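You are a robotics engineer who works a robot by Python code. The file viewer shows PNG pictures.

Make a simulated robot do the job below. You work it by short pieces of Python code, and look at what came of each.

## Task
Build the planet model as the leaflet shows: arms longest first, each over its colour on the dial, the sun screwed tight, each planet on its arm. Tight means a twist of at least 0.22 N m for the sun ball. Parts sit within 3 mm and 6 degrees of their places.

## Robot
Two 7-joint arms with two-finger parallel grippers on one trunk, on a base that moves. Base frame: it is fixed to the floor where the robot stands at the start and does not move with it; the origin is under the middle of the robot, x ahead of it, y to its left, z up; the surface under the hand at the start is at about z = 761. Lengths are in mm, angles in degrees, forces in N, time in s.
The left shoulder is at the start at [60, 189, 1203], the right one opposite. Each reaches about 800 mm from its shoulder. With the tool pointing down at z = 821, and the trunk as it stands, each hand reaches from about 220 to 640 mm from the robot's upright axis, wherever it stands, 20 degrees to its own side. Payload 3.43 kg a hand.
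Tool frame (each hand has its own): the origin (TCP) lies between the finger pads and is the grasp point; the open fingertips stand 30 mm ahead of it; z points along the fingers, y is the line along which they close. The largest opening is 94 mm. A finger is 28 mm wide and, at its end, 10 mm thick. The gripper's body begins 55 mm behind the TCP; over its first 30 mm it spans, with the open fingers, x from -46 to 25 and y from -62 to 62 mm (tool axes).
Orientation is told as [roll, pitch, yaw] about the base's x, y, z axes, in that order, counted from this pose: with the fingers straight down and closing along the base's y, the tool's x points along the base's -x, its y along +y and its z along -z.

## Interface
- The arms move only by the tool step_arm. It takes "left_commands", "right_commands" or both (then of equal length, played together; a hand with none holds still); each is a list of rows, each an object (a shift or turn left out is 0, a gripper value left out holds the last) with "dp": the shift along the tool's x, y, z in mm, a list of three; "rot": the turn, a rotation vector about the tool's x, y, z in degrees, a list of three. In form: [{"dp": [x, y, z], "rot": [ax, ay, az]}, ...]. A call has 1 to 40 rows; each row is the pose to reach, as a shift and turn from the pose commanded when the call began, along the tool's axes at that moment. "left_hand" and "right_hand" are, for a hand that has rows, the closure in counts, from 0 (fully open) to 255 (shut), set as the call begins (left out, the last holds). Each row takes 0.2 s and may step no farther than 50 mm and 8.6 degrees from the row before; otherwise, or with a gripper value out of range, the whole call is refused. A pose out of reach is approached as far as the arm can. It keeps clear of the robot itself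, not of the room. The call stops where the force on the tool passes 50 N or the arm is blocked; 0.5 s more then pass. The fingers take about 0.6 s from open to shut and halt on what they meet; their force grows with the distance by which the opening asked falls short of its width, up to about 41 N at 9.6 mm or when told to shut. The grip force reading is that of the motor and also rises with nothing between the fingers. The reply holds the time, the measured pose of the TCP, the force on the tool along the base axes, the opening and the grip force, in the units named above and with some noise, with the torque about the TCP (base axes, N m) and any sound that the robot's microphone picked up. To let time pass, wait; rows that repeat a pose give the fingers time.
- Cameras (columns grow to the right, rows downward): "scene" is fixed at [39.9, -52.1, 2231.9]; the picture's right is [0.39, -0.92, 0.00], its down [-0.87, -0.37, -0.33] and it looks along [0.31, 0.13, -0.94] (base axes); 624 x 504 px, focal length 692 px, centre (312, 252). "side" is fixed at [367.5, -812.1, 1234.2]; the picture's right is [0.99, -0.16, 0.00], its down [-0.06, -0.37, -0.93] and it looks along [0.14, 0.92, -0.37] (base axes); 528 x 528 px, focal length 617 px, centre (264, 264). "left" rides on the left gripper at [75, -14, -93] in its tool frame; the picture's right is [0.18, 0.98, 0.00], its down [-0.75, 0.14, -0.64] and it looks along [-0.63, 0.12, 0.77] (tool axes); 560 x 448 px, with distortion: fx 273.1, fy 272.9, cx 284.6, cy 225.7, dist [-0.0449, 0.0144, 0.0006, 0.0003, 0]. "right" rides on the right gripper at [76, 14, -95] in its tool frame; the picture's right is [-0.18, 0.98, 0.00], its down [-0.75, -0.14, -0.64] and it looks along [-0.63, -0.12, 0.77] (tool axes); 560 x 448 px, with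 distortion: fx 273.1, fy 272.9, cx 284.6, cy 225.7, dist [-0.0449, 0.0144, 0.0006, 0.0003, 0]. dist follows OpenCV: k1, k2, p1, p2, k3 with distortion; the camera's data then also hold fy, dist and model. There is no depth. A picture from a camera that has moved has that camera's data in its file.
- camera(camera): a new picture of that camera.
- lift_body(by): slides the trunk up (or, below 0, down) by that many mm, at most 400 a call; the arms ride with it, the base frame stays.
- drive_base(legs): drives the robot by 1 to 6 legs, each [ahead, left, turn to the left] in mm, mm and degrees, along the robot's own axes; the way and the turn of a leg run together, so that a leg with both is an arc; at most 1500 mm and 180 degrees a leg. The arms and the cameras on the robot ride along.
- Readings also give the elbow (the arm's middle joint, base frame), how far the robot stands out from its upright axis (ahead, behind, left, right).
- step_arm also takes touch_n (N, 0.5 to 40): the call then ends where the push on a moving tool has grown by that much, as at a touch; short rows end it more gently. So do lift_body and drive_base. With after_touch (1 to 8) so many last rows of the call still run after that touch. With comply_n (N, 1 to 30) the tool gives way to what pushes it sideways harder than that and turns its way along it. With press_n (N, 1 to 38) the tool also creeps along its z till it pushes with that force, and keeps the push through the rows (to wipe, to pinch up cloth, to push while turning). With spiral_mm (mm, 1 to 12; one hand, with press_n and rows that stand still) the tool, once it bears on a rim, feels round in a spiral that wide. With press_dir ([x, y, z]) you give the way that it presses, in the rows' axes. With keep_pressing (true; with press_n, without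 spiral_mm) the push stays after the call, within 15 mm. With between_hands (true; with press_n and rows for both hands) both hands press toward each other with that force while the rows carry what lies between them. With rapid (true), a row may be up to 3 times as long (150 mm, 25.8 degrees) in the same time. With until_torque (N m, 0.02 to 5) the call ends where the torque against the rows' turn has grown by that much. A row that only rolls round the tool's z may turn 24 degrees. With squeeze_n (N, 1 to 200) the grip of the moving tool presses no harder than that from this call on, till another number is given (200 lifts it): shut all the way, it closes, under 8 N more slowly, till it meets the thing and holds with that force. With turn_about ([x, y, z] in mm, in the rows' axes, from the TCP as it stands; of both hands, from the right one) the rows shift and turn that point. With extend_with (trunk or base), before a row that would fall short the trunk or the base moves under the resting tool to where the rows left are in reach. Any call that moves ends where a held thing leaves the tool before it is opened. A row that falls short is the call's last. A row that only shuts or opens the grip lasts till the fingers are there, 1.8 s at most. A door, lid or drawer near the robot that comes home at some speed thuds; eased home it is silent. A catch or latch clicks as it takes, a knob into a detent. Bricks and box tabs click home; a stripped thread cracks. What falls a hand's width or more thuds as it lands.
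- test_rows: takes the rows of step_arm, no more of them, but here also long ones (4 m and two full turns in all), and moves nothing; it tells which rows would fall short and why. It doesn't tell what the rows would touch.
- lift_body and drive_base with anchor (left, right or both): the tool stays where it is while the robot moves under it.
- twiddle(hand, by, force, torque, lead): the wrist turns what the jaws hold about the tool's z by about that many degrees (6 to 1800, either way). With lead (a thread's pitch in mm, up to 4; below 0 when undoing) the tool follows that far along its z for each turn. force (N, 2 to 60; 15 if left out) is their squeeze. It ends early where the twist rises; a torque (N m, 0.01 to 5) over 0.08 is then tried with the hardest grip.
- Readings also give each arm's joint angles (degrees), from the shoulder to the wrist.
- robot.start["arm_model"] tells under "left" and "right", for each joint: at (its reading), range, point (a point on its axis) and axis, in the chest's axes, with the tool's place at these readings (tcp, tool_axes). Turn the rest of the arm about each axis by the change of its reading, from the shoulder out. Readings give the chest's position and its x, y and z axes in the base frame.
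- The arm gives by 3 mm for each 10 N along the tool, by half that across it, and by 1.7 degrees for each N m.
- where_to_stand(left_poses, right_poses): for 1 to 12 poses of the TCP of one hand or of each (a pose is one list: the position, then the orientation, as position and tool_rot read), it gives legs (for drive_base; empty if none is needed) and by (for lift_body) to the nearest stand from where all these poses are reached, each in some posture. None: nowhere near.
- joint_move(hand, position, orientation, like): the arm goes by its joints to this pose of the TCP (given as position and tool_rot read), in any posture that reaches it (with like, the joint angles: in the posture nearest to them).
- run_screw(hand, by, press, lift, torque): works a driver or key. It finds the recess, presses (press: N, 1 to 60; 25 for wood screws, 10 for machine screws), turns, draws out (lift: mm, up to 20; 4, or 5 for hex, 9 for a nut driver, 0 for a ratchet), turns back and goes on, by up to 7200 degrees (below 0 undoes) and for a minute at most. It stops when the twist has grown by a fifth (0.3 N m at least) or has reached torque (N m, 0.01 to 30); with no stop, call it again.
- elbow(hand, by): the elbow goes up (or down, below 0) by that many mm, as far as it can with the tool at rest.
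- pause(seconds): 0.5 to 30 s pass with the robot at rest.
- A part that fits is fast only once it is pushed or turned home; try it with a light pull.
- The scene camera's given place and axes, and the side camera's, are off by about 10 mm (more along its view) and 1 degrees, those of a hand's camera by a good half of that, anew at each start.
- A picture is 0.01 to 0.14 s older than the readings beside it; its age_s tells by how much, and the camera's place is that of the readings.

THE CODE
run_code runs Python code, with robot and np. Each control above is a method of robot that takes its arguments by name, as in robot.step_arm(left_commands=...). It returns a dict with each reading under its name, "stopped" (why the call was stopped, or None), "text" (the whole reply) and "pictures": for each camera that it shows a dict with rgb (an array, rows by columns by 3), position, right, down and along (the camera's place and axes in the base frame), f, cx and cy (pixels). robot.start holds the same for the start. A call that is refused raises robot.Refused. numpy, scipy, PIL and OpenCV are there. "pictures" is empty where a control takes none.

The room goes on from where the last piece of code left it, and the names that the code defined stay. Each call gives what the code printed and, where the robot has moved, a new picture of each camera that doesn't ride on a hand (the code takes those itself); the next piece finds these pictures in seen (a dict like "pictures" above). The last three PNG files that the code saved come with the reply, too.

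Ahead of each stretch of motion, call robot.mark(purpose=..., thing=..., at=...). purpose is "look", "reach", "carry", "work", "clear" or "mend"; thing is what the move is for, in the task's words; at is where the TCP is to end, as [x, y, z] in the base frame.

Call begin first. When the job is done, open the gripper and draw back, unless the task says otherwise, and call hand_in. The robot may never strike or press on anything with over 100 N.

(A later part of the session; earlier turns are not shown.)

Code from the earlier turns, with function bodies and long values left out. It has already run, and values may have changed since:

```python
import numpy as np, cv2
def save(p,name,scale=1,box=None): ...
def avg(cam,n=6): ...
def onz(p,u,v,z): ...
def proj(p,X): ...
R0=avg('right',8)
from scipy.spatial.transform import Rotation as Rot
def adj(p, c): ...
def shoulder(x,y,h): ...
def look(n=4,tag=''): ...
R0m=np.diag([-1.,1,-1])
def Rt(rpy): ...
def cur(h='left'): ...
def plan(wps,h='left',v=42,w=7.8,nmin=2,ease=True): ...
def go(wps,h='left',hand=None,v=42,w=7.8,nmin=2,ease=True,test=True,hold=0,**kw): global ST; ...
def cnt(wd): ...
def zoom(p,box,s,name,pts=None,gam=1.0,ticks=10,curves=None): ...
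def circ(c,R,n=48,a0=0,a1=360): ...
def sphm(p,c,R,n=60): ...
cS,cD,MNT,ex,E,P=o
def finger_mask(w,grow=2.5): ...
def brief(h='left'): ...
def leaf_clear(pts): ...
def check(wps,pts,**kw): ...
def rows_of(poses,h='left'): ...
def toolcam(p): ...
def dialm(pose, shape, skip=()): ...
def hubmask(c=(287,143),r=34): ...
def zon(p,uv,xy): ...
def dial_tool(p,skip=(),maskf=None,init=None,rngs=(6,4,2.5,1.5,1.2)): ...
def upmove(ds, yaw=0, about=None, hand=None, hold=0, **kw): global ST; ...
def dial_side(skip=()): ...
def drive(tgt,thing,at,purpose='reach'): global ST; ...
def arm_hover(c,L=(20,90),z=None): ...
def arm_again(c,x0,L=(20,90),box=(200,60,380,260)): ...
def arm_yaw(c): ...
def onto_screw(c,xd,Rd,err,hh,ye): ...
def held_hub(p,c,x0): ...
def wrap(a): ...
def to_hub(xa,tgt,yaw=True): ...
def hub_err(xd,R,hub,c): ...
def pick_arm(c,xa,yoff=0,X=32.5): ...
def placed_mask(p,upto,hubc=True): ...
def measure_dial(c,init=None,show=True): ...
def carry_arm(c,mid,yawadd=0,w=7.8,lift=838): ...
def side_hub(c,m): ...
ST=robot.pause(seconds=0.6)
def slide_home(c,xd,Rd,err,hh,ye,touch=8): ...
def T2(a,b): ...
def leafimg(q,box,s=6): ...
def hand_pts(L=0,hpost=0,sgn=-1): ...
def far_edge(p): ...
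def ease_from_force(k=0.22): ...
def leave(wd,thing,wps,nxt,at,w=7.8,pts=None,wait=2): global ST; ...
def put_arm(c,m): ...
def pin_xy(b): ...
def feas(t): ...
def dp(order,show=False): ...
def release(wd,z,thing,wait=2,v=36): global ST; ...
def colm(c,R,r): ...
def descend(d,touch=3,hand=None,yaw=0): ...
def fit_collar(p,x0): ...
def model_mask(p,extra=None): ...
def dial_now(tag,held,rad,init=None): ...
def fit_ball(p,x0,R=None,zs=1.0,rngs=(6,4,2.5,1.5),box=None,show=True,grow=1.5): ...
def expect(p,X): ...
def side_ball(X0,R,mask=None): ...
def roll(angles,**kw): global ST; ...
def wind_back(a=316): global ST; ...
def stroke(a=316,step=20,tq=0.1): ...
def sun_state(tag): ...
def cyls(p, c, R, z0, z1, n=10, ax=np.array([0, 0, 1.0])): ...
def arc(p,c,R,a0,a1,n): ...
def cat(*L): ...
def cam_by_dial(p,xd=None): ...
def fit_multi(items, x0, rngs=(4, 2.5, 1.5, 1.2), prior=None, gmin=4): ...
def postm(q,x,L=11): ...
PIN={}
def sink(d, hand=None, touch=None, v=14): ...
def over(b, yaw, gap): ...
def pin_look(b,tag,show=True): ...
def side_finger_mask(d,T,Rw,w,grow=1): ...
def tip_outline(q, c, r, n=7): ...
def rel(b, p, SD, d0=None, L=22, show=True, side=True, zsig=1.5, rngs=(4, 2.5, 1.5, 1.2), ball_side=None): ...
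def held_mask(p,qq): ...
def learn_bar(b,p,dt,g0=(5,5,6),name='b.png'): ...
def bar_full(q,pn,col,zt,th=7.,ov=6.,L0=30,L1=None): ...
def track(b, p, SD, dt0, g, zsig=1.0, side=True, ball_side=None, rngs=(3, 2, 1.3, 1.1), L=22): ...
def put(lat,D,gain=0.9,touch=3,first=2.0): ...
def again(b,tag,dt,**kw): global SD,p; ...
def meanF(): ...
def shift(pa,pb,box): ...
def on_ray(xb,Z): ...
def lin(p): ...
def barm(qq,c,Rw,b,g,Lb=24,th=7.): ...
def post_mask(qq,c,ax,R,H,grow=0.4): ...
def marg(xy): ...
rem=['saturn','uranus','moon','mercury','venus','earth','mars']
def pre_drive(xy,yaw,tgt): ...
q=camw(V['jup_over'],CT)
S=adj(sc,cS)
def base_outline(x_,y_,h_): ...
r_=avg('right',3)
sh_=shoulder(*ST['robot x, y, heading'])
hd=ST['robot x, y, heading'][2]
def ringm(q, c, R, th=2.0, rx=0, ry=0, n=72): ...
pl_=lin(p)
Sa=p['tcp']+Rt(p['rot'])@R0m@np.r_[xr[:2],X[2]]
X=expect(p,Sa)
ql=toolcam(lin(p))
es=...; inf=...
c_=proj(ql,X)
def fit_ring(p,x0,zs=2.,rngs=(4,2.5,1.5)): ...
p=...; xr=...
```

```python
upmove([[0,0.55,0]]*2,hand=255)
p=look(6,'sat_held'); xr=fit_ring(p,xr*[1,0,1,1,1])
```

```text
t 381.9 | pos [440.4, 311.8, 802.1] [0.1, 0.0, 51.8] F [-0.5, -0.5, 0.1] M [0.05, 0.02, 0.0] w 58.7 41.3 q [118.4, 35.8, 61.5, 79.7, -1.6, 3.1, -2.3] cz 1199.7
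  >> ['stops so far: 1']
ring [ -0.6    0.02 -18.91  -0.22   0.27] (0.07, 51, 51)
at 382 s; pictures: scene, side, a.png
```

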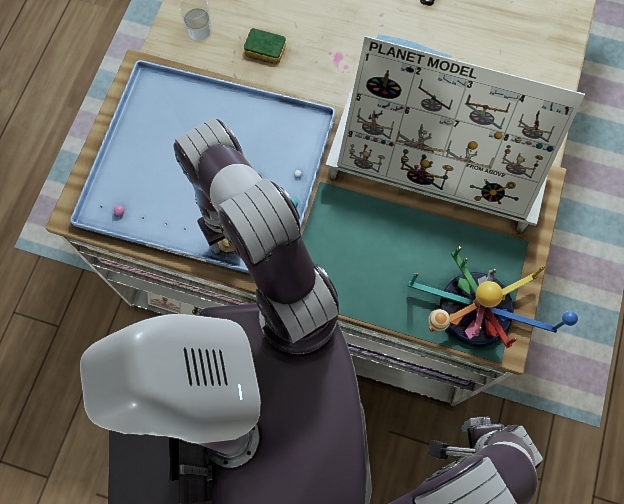

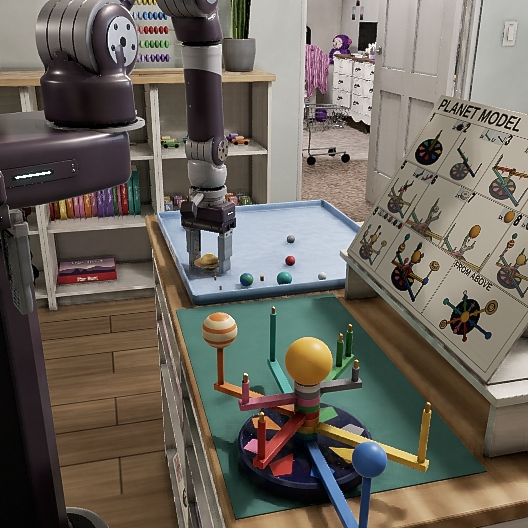

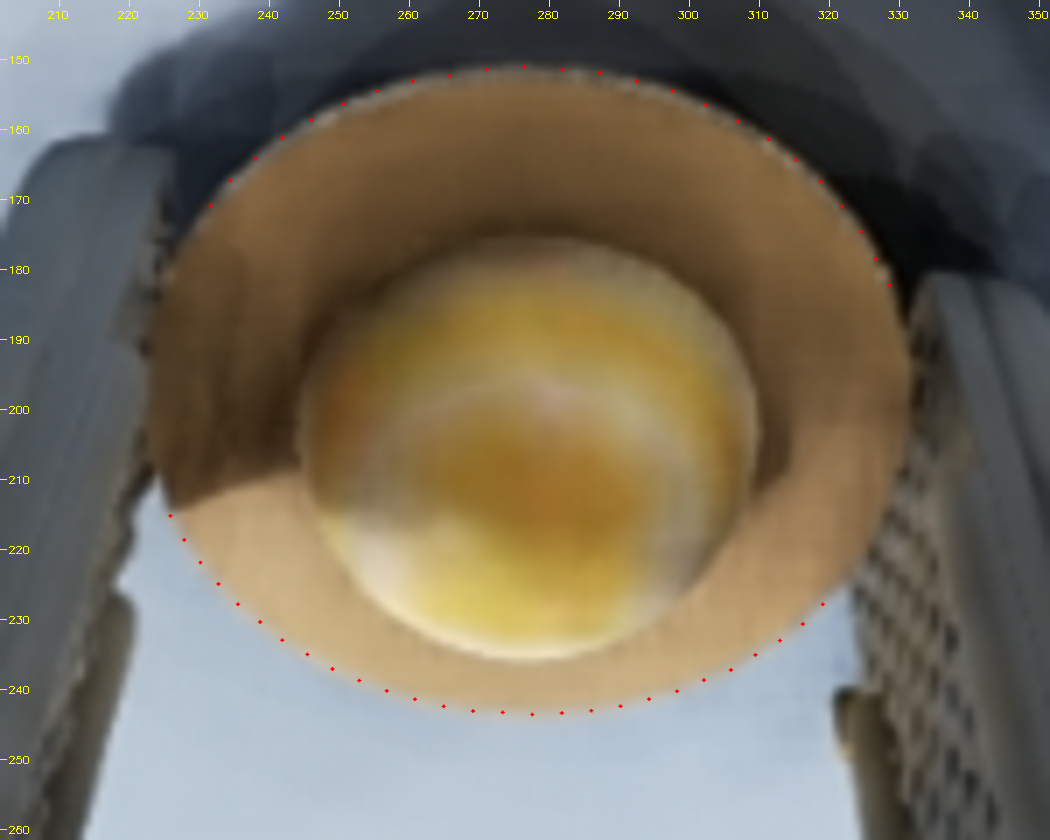

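```python
HB=xr[:3].copy(); RBALL=17.8; RHIDE=30.5
PIN['saturn'][2:4]=[872,880.5]
e_=over('saturn',-100,40)
robot.mark(purpose='carry',thing='Saturn',at=[e_[0],e_[1],float(e_[2]-50)])
upmove([[0,0,z] for z in(3,7,12,17)],touch_n=7)
assert ST['stopped'] is None
wps=[[470,285,865,0,0,42],[560,80,945,0,0,-20],[590,-200,970,0,0,-80],e_]
assert check(wps,hand_pts())>30
go(wps)
p=look(6,'sat_over'); xr=fit_ring(p,xr); SD=adj(avg('side',6),cD); save(p,'b.png',2)
c_=proj(SD,np.r_[PIN['saturn'][:2],910]); zoom(SD,(int(c_[0]-50),int(c_[1]-55),int(c_[0]+50),int(c_[1]+55)),9,'c.png')
```

```text
t 383.1 | pos [441.9, 310.8, 819.6] [0.1, 0.0, 51.8] F [-0.5, 1.0, -0.6] M [-0.01, 0.02, -0.01] w 58.7 41.9 q [118.3, 32.1, 61.0, 82.4, -1.3, 4.5, -2.5] cz 1199.7
  >> ['stops so far: 1']
rows 23 leaflet clearance 83 at [ 611.21 -331.68  954.41    0.      0.   -100.  ] radius 281.0 523.0
t 388.7 | pos [612.7, -331.2, 955.4] [-0.1, 0.0, -99.9] F [-0.5, 0.2, 0.5] M [0.0, 0.01, -0.04] w 58.7 41.1 q [13.0, 50.9, 25.9, 51.5, 0.0, 51.7, -50.2] cz 1199.6
  >> ['stops so far: 1']
ring [ -0.06   0.46 -19.54  -1.1    0.44] (0.13, 49, 51)
at 389 s; pictures: scene, side, a.png, b.png, c.png
```

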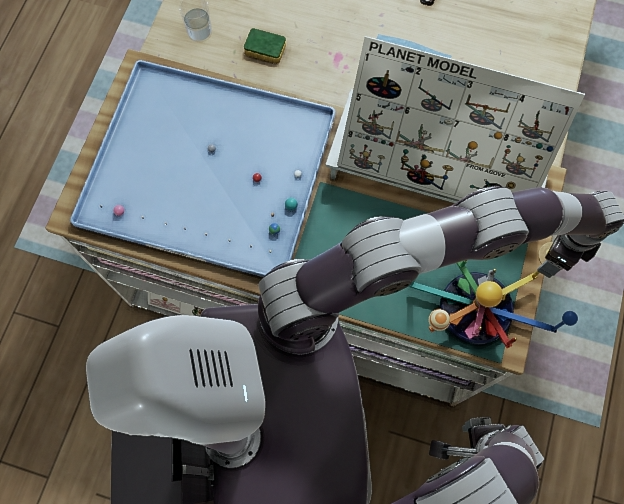

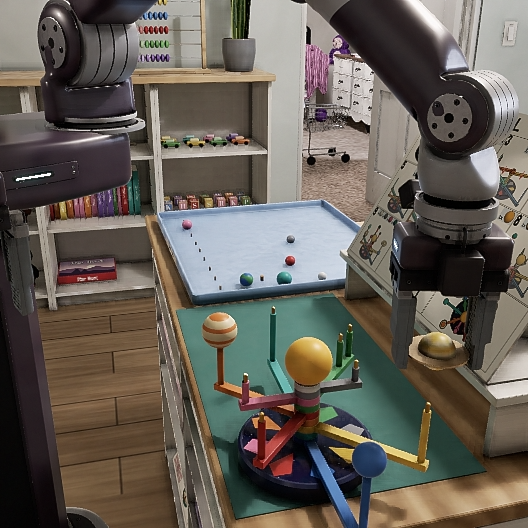

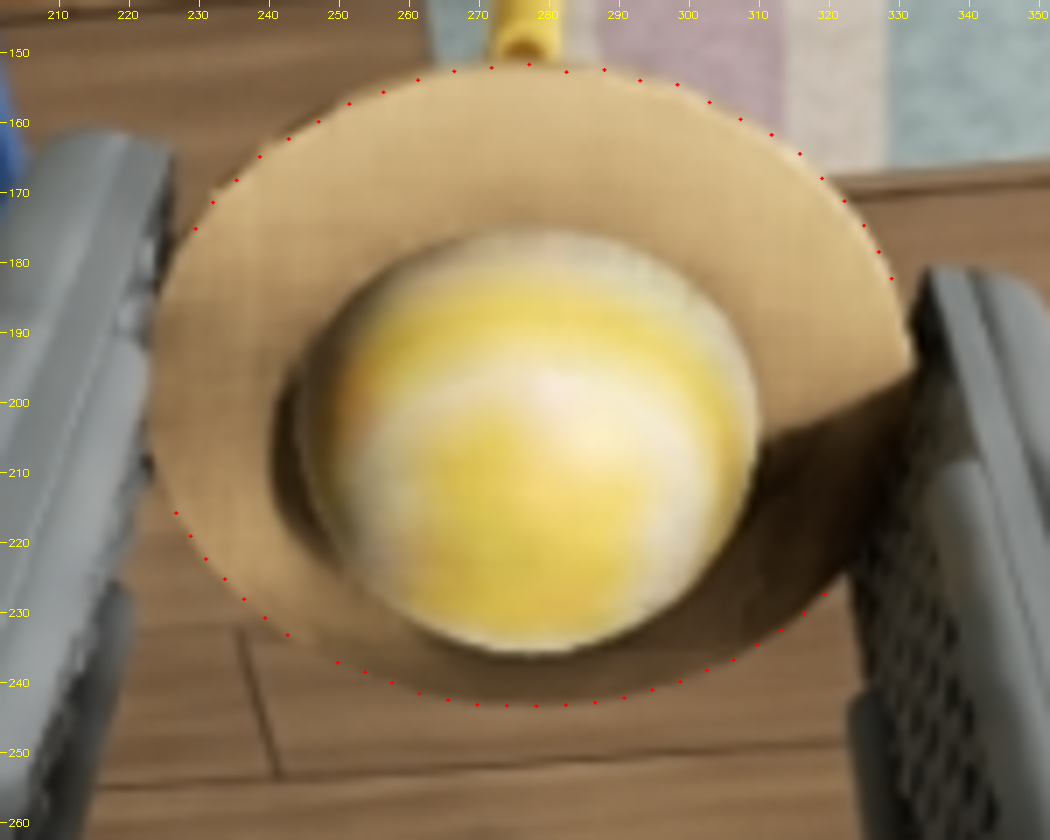

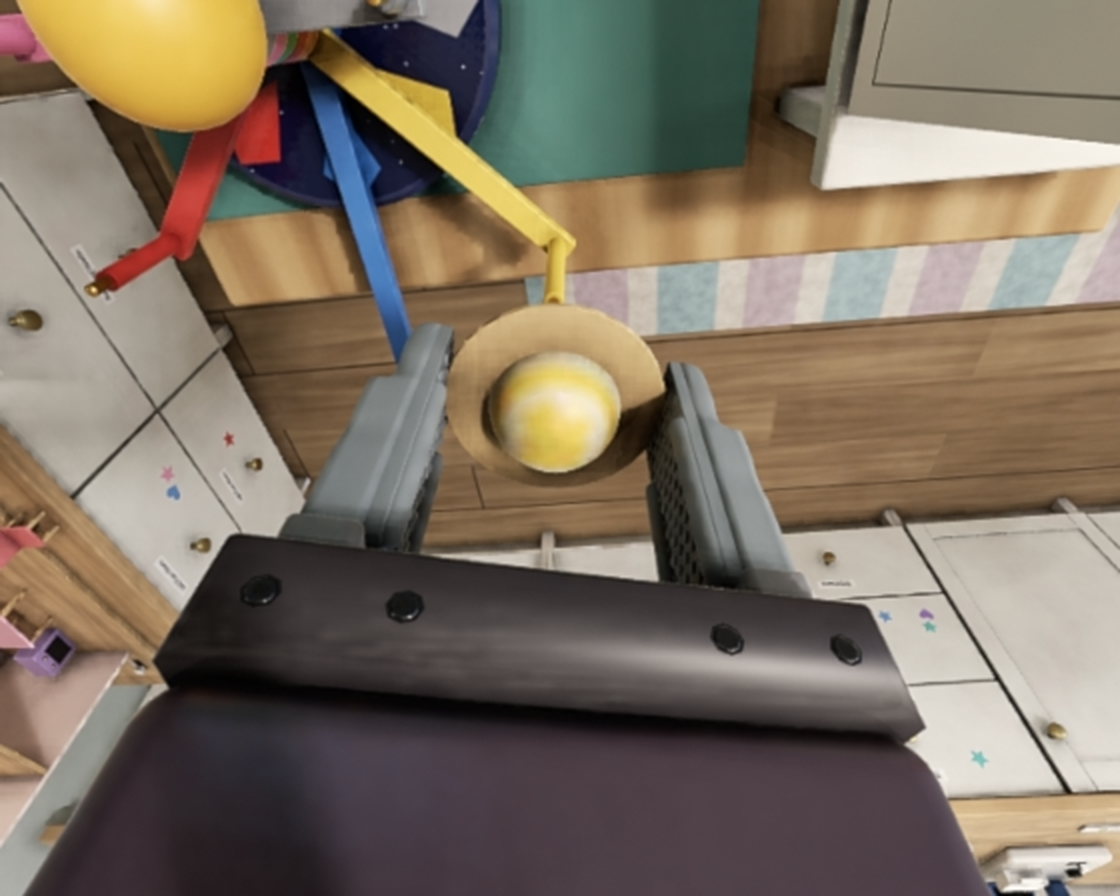

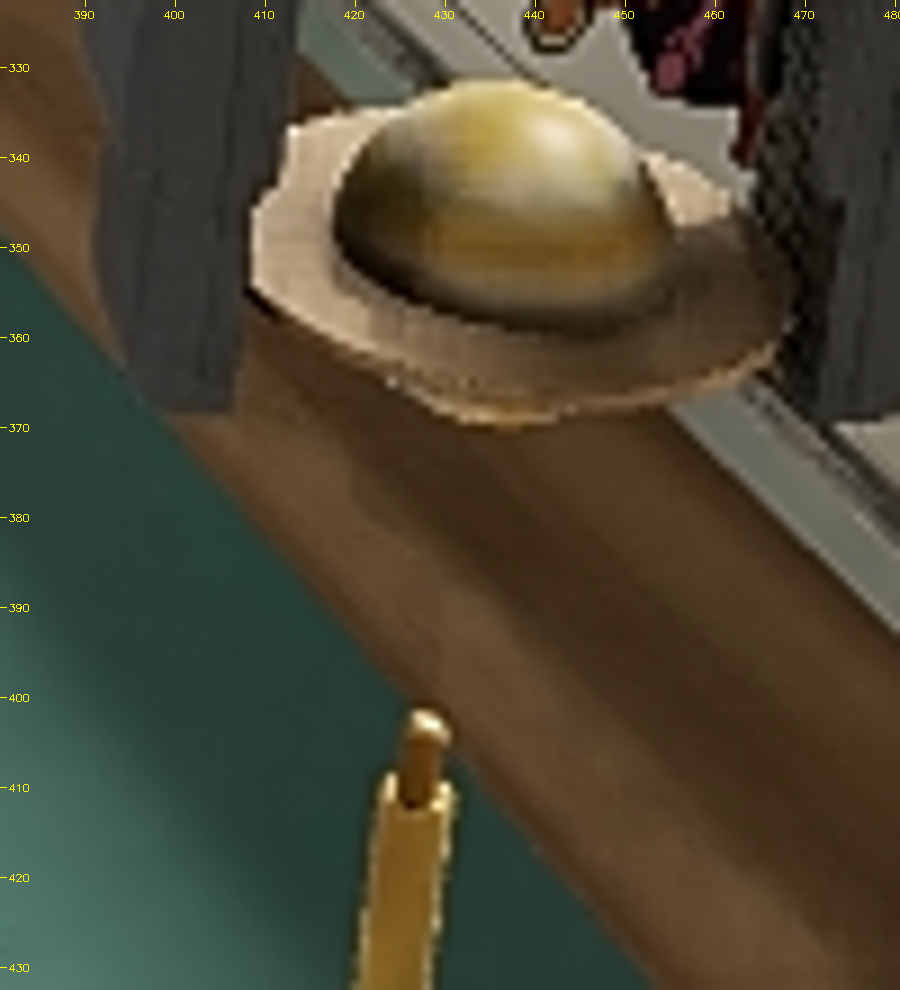

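```python
HB=np.array([-0.4,0.1,-19.1])
held_ball=held_mask
def held_ring(p,qq):
    fm=finger_mask(p['w'],1.5); hull=cv2.convexHull(proj(qq,ringm(qq,HB,30)[0]).astype(np.float32))
    return lambda uv:fm(uv)&np.array([cv2.pointPolygonTest(hull,(float(a),float(b_)),True)<-1.6 for a,b_ in uv])
held_mask=held_ring
def sat_side(SD,c,R_):
    a,b_=ringm(SD,c,30,2,n=60); o=SD['position']-c; az=np.arctan2(o[1],o[0]); an=(np.degrees(np.linspace(0,2*np.pi,60,endpoint=False)-az)+180)%360-180
    k=(abs(an)>25)&(abs(an)<135); s=sphm(SD,c,R_,60); up=(s[0][:,2]-c[2])
    k2=up>np.sort(up)[-16]
    return np.r_[a[k],s[0][k2]],np.r_[b_[k],s[1][k2]]
k_fix={}
def sat_side(SD,c,R_):
    a,b_=ringm(SD,c,30,2,n=60); s=sphm(SD,c,R_,60)
    if 'k' not in k_fix:
        o=SD['position']-c; az=np.arctan2(o[1],o[0]); an=(np.degrees(np.linspace(0,2*np.pi,60,endpoint=False)-az)+180)%360-180; up=s[0][:,2]
        k_fix['k']=(abs(an)>25)&(abs(an)<135); k_fix['k2']=up>np.sort(up)[-16]
    return np.r_[a[k_fix['k']],s[0][k_fix['k2']]],np.r_[b_[k_fix['k']],s[1][k_fix['k2']]]
Rw=Rt(p['rot'])@R0m; dt0=Rw.T@(PIN['saturn'][:3]-(p['tcp']+[0.6,-1.6,2.8]+Rw@HB)); print(dt0)
GB=np.array([5.9,5.9,6.05])
x,lat,dt=track('saturn',p,SD,dt0,GB,zsig=2.5,ball_side=sat_side,rngs=(5,3,2,1.3))
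x,lat,dt=track('saturn',p,SD,dt,GB,zsig=2.5,ball_side=sat_side)
qq=toolcam(p); c=HB+dt; c_=proj(qq,c)
zoom(p,(int(c_[0]-14),int(c_[1]-14),int(c_[0]-14)+28,int(c_[1]-14)+28),22,'b.png',ticks=5,curves=[proj(qq,circ(c+[0,0,z],r,30,0,372)[0]) for z,r in((0,4),(0,2.2))])
c_=proj(SD,np.r_[PIN['saturn'][:2],910]); zoom(SD,(int(c_[0]-50),int(c_[1]-55),int(c_[0]+50),int(c_[1]+55)),9,'c.png',pts=proj(SD,sat_side(SD,x[:3]-x[3:6],x[7])[0]),curves=[proj(SD,circ(x[:3]+[0,0,z],r,30,0,372)[0]) for z,r in((0,4),(7.5,2.2))])
```

```text
[  0.53  -1.31 -67.1 ]
pin [ 611.8  -332.55  872.17] Rside 16.54 (0.14, 103, 116) | offset base [ -1.85  -1.14 -70.03] tool [ 1.44 -1.63] gap to tip 43.7
pin [ 611.8  -332.55  872.16] Rside 16.53 (0.14, 103, 116) | offset base [ -1.85  -1.14 -70.04] tool [ 1.44 -1.62] gap to tip 43.7
at 389 s; pictures: a.png, b.png, c.png
```

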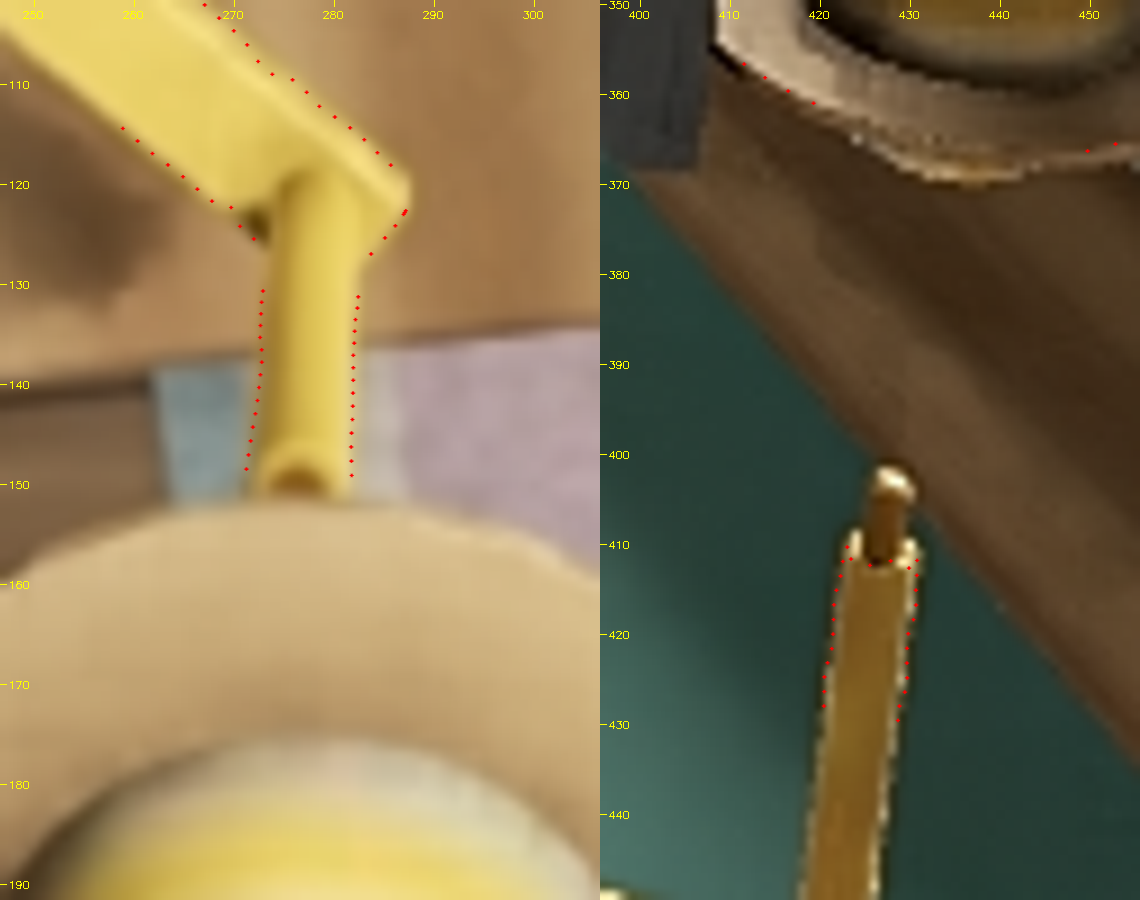

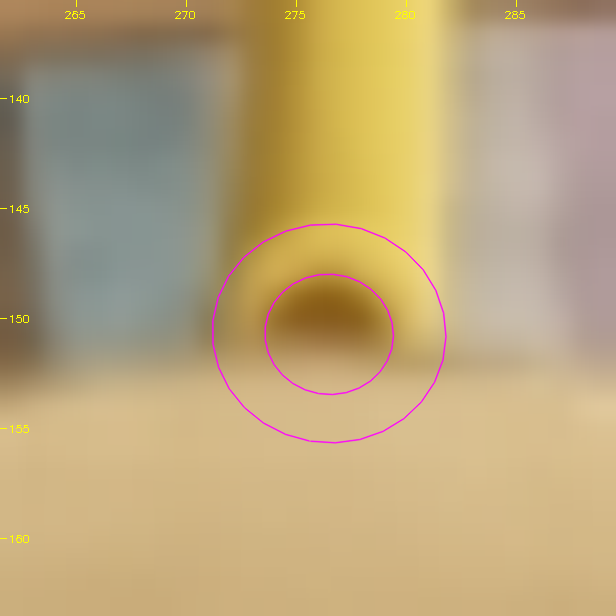

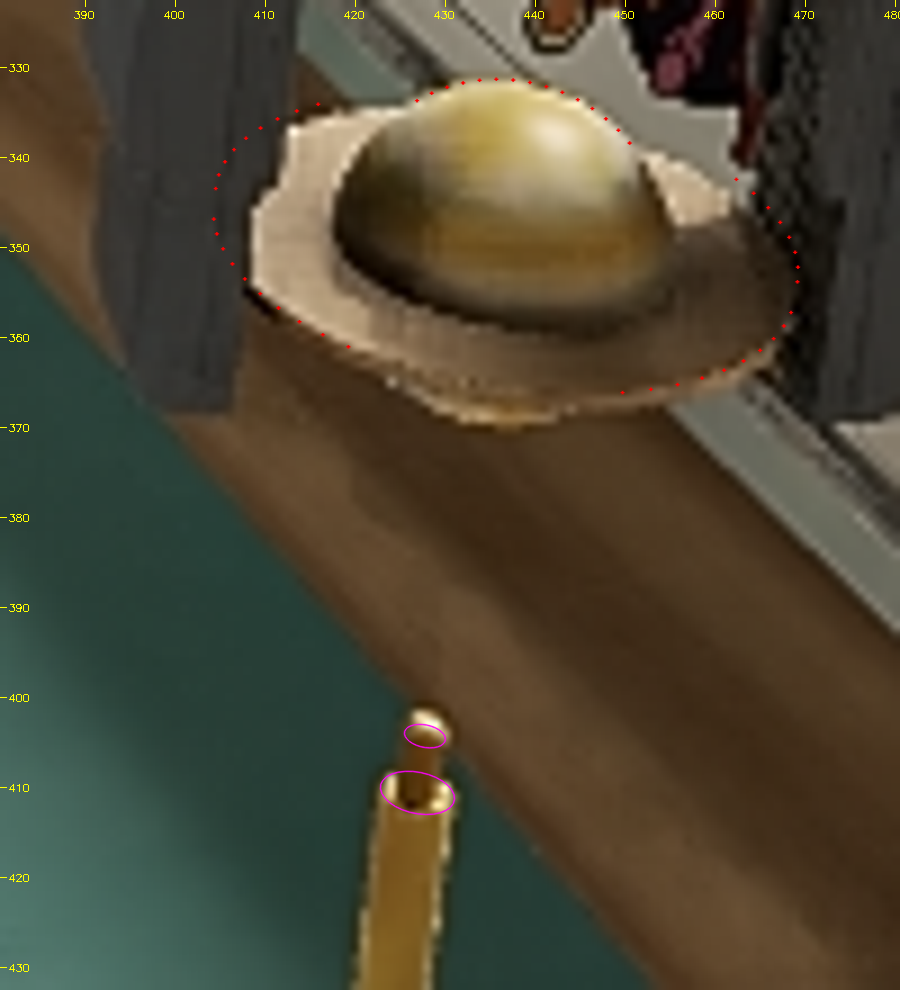

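```python
k_fix={}
def sat_side(SD,c,R_):
    a,b_=ringm(SD,c,30,1.5,n=60); s=sphm(SD,c,R_,120)
    if 'k' not in k_fix:
        o=SD['position']-c; az=np.arctan2(o[1],o[0]); an=(np.degrees(np.linspace(0,2*np.pi,60,endpoint=False)-az)+180)%360-180; up=s[0][:,2]
        k_fix['k']=(abs(an)>105)&(abs(an)<135); k_fix['k2']=(up>np.sort(up)[-30])|(up<np.sort(up)[12])
    return np.r_[a[k_fix['k']],s[0][k_fix['k2']]],np.r_[b_[k_fix['k']],s[1][k_fix['k2']]]
x,lat,dt=track('saturn',p,SD,dt+[-0.6,0,1.6],GB,zsig=2.5,ball_side=sat_side,rngs=(1.5,1.2,1.1))
PIN['saturn'][:3]=x[:3]; PIN['saturn'][3]=x[2]+9
c_=proj(SD,np.r_[PIN['saturn'][:2],910]); zoom(SD,(int(c_[0]-50),int(c_[1]-55),int(c_[0]+50),int(c_[1]+55)),9,'c.png',pts=proj(SD,sat_side(SD,x[:3]-x[3:6],x[7])[0]))
gap=-dt[2]-9-17.8; print(gap)
assert 39<gap<44
sink([lat[0]*.9,lat[1]*.9,-(gap-3)],v=12)
x,lat,dt=again('saturn','sat_near',dt*[0,0,1],ball_side=sat_side)
```

```text
pin [ 611.69 -332.6   872.1 ] Rside 18.14 (0.14, 115, 126) | offset base [ -1.76  -0.69 -68.37] tool [ 0.98 -1.62] gap to tip 42.1
41.568242319059024
t 390.2 | pos [610.4, -330.0, 915.7] [-0.1, 0.0, -99.8] F [-0.2, -0.2, 1.1] M [0.0, 0.01, -0.03] w 58.7 41.0 q [12.8, 55.5, 26.6, 49.6, 0.0, 48.2, -50.0] cz 1199.6
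  >> ['stops so far: 1']
pin [ 611.81 -332.52  872.38] Rside 18.05 (0.12, 82, 91) | offset base [  1.23  -1.37 -28.83] tool [1.14 1.44] gap to tip 2.0
at 390 s; pictures: scene, side, c.png, a.png
```

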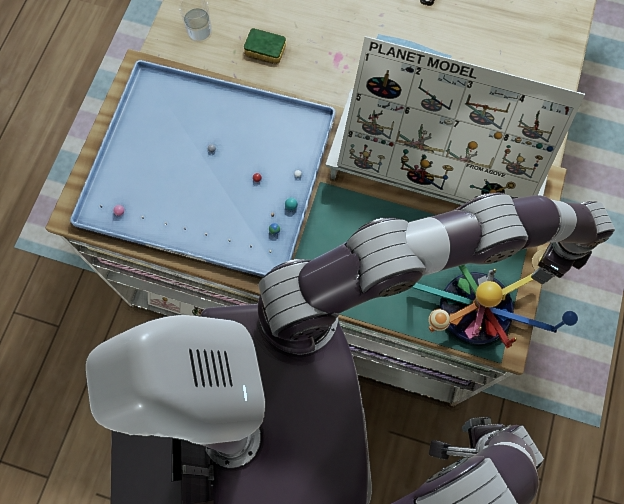

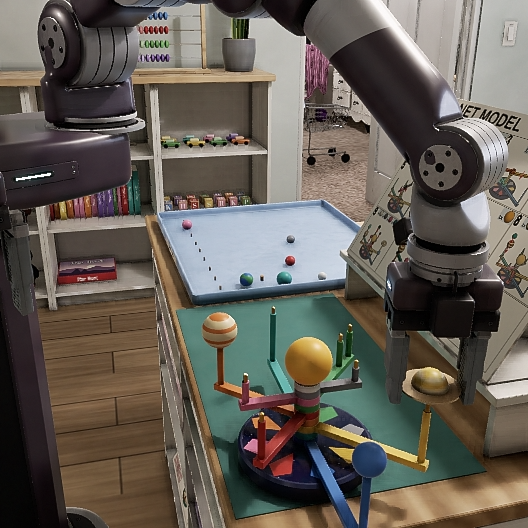

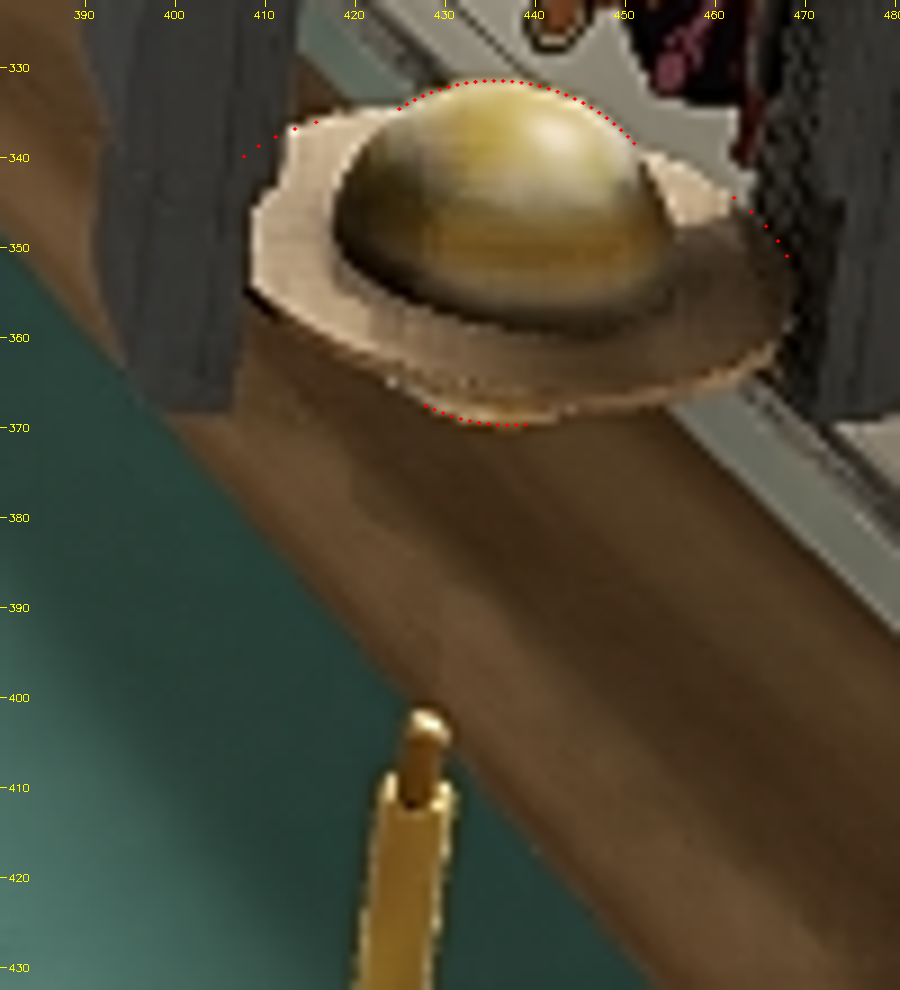

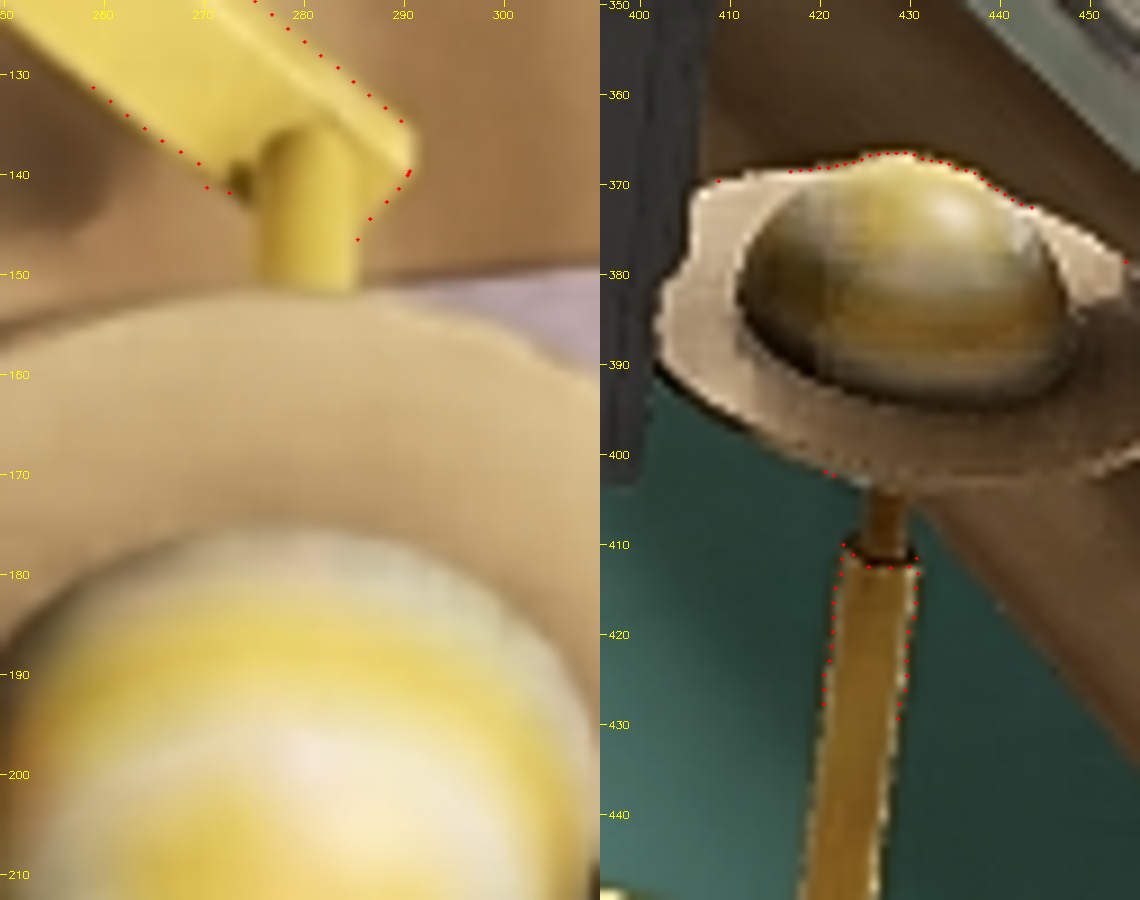

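```python
def put(lat,D,gain=0.85,touch=3.5,zs0=(0.2,0.9,2.0)):
    zs=list(zs0)+list(np.arange(zs0[-1]+1.6,D-0.5,1.6))+[D]
    return upmove([[lat[0]*gain,lat[1]*gain,-z] for z in zs],touch_n=touch)
put(lat,-dt[2]-(RBALL-2.1)+2.2)
x,lat,dt=again('saturn','sat_on',dt,ball_side=sat_side)
```

```text
t 392.8 | pos [611.3, -331.1, 904.8] [0.0, 0.0, -99.9] F [0.0, 0.2, 0.6] M [-0.01, 0.05, 0.0] w 58.7 41.1 q [12.9, 57.6, 26.2, 48.3, 0.0, 47.8, -50.0] cz 1199.6
  >> ['stops so far: 1', "stopped in row 11 (left hand): the force on the tool changed by as much as was asked; the commanded pose now lies on the row's line, as far along as the tool got"]
pin [ 611.99 -332.58  872.23] Rside 18.04 (0.14, 71, 83) | offset base [  0.38  -0.11 -17.41] tool [0.05 0.39] gap to tip -9.4
at 393 s; pictures: scene, side, a.png
```

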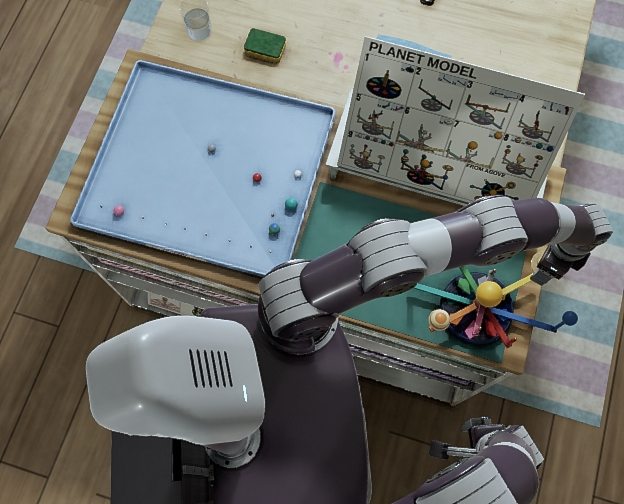

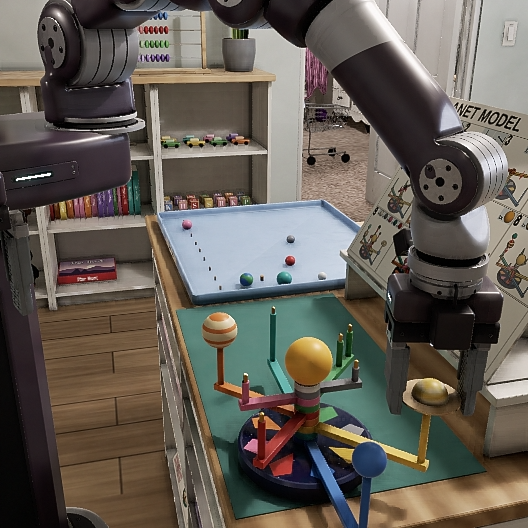

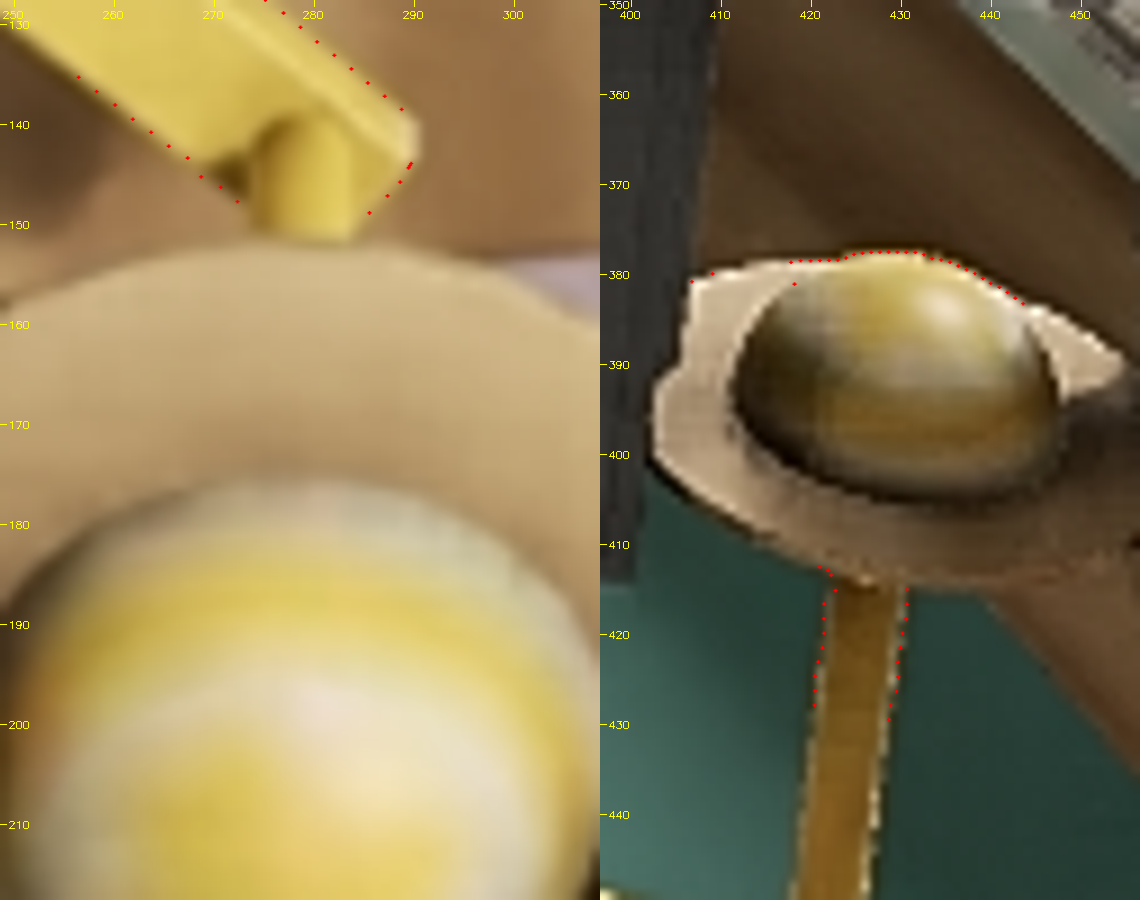

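```python
def seat(b,thing,tag,dt,**kw):
    c0=cur(); robot.mark(purpose='work',thing=thing,at=[float(a) for a in c0[:3]])
    es_=ease_from_force(0.1); upmove([es_+[0,0,-z] for z in (1.1,2.1)],hold=2); print(meanF())
    return again(b,tag,dt,**kw)
x,lat,dt=seat('saturn','Saturn','sat_seat',dt,ball_side=sat_side)
```

```text
t 393.6 | pos [611.2, -331.3, 904.7] [0.1, 0.1, -99.8] F [0.0, 3.1, 7.6] M [0.05, -0.03, 0.04] w 58.7 41.3 q [12.8, 58.0, 26.0, 48.0, -0.2, 47.9, -49.8] cz 1200.1
  >> ['stops so far: 1']
['left_mean force: [-0.72, 2.57, 6.4]']
pin [ 611.93 -332.5   872.46] Rside 18.13 (0.14, 71, 81) | offset base [  0.46   0.26 -17.13] tool [-0.33  0.41] gap to tip -9.7
at 394 s; pictures: scene, side, a.png
```

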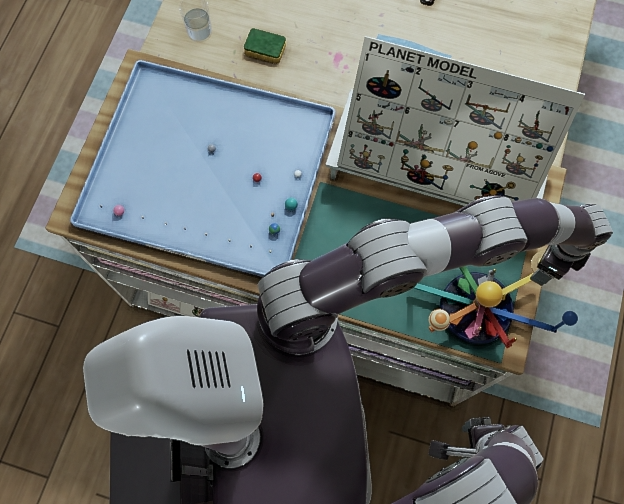

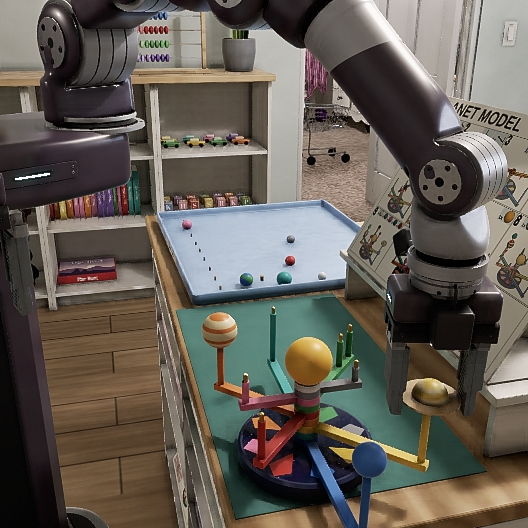

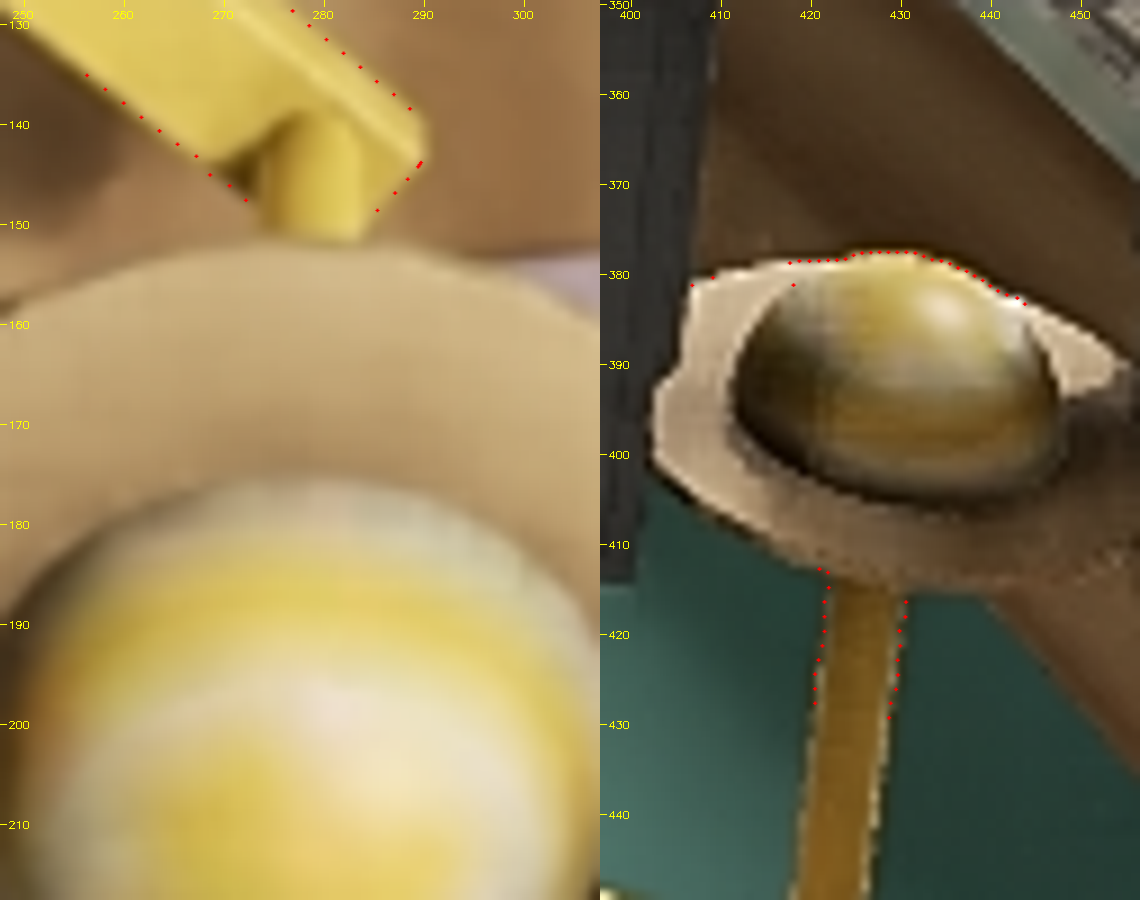

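```python
held_mask=held_ball
U=P['uranus']; c0=cur()
print('clearance at the grasp',leaf_clear(np.array([U[0],U[1],799])+hand_pts()@Rt(np.array([0,0,-82.])).T).min().round())
wps=[[c0[0],c0[1],956,0,0,c0[5]],[595,-200,968,0,0,-95],[570,60,925,0,0,-86],[U[0],U[1],836,0,0,-82]]
def leave(wd,thing,wps,nxt,at,w=7.8,pts=None,wait=2,hand=None):
    global ST
    assert check(wps,hand_pts() if pts is None else pts,w=w)>20
    c0=cur(); poses=np.array([c0]+list(plan(wps,w=w)))
    t=robot.test_rows(left_commands=rows_of(poses)[:40])['text']
    if 'short' in t: print(t); raise RuntimeError('short')
    robot.mark(purpose='clear',thing=thing,at=[float(a) for a in wps[0][:3]])
    c1=c0.copy(); c1[2]+=max(0,ST['left_force'][2]-1.5)*0.4
    ST=robot.step_arm(left_commands=rows_of([c1]*wait+list(plan(wps[:1],v=36))),left_hand=cnt(wd)); brief()
    assert ST['stopped'] is None and ST['left_position'][2]>wps[0][2]-7
    robot.mark(purpose='reach',thing=nxt,at=[float(a) for a in at])
    go(wps[1:],w=w,hand=hand)
leave(76,'Saturn',wps,'Uranus',[U[0],U[1],799],hand=cnt(45))
p=look(6,'ura_hover'); X=expect(p,U); print(X)
xb=fit_ball(lin(p),[*X,15],rngs=(8,5,3,1.5),show=False); save(p,'b.png',2)
def show_ball(p,xb):
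    qq=toolcam(p); c_=proj(qq,xb[:3]); r=max(30,int(xb[3]*3.)); zoom(p,(int(c_[0]-r),int(c_[1]-r),int(c_[0]+r),int(c_[1]+r)),350/r,'a.png',pts=proj(qq,sphm(qq,xb[:3],xb[3],40)[0]))
show_ball(p,xb); SD=adj(avg('side',6),cD); zoom(SD,(190,290,480,528),3.5,'c.png',ticks=0)
```

```text
clearance at the grasp 32.0
rows 18 leaflet clearance 29 at [571.85 207.43 843.81   0.     0.   -82.22] radius 298.0 523.0
t 395.3 | pos [611.4, -332.0, 952.4] [0.0, 0.1, -99.8] F [0.6, 0.3, 1.3] M [0.03, 0.02, 0.01] w 75.6 0.1 q [12.8, 51.2, 25.7, 51.6, -0.1, 51.4, -49.9] cz 1199.0
  >> ['stops so far: 1']
t 399.1 | pos [571.3, 218.5, 837.0] [-0.2, -0.2, -82.1] F [0.1, 1.5, -0.8] M [0.03, -0.01, -0.01] w 44.7 0.1 q [89.9, 33.9, 54.4, 81.1, 0.7, 10.8, -110.0] cz 1199.8
  >> ['stops so far: 1']
[  0.6    1.09 -57.26]
ball [  0.76   1.02 -57.26  14.36] (0.1, 88, 90)
at 399 s; pictures: scene, side, b.png, a.png, c.png
```

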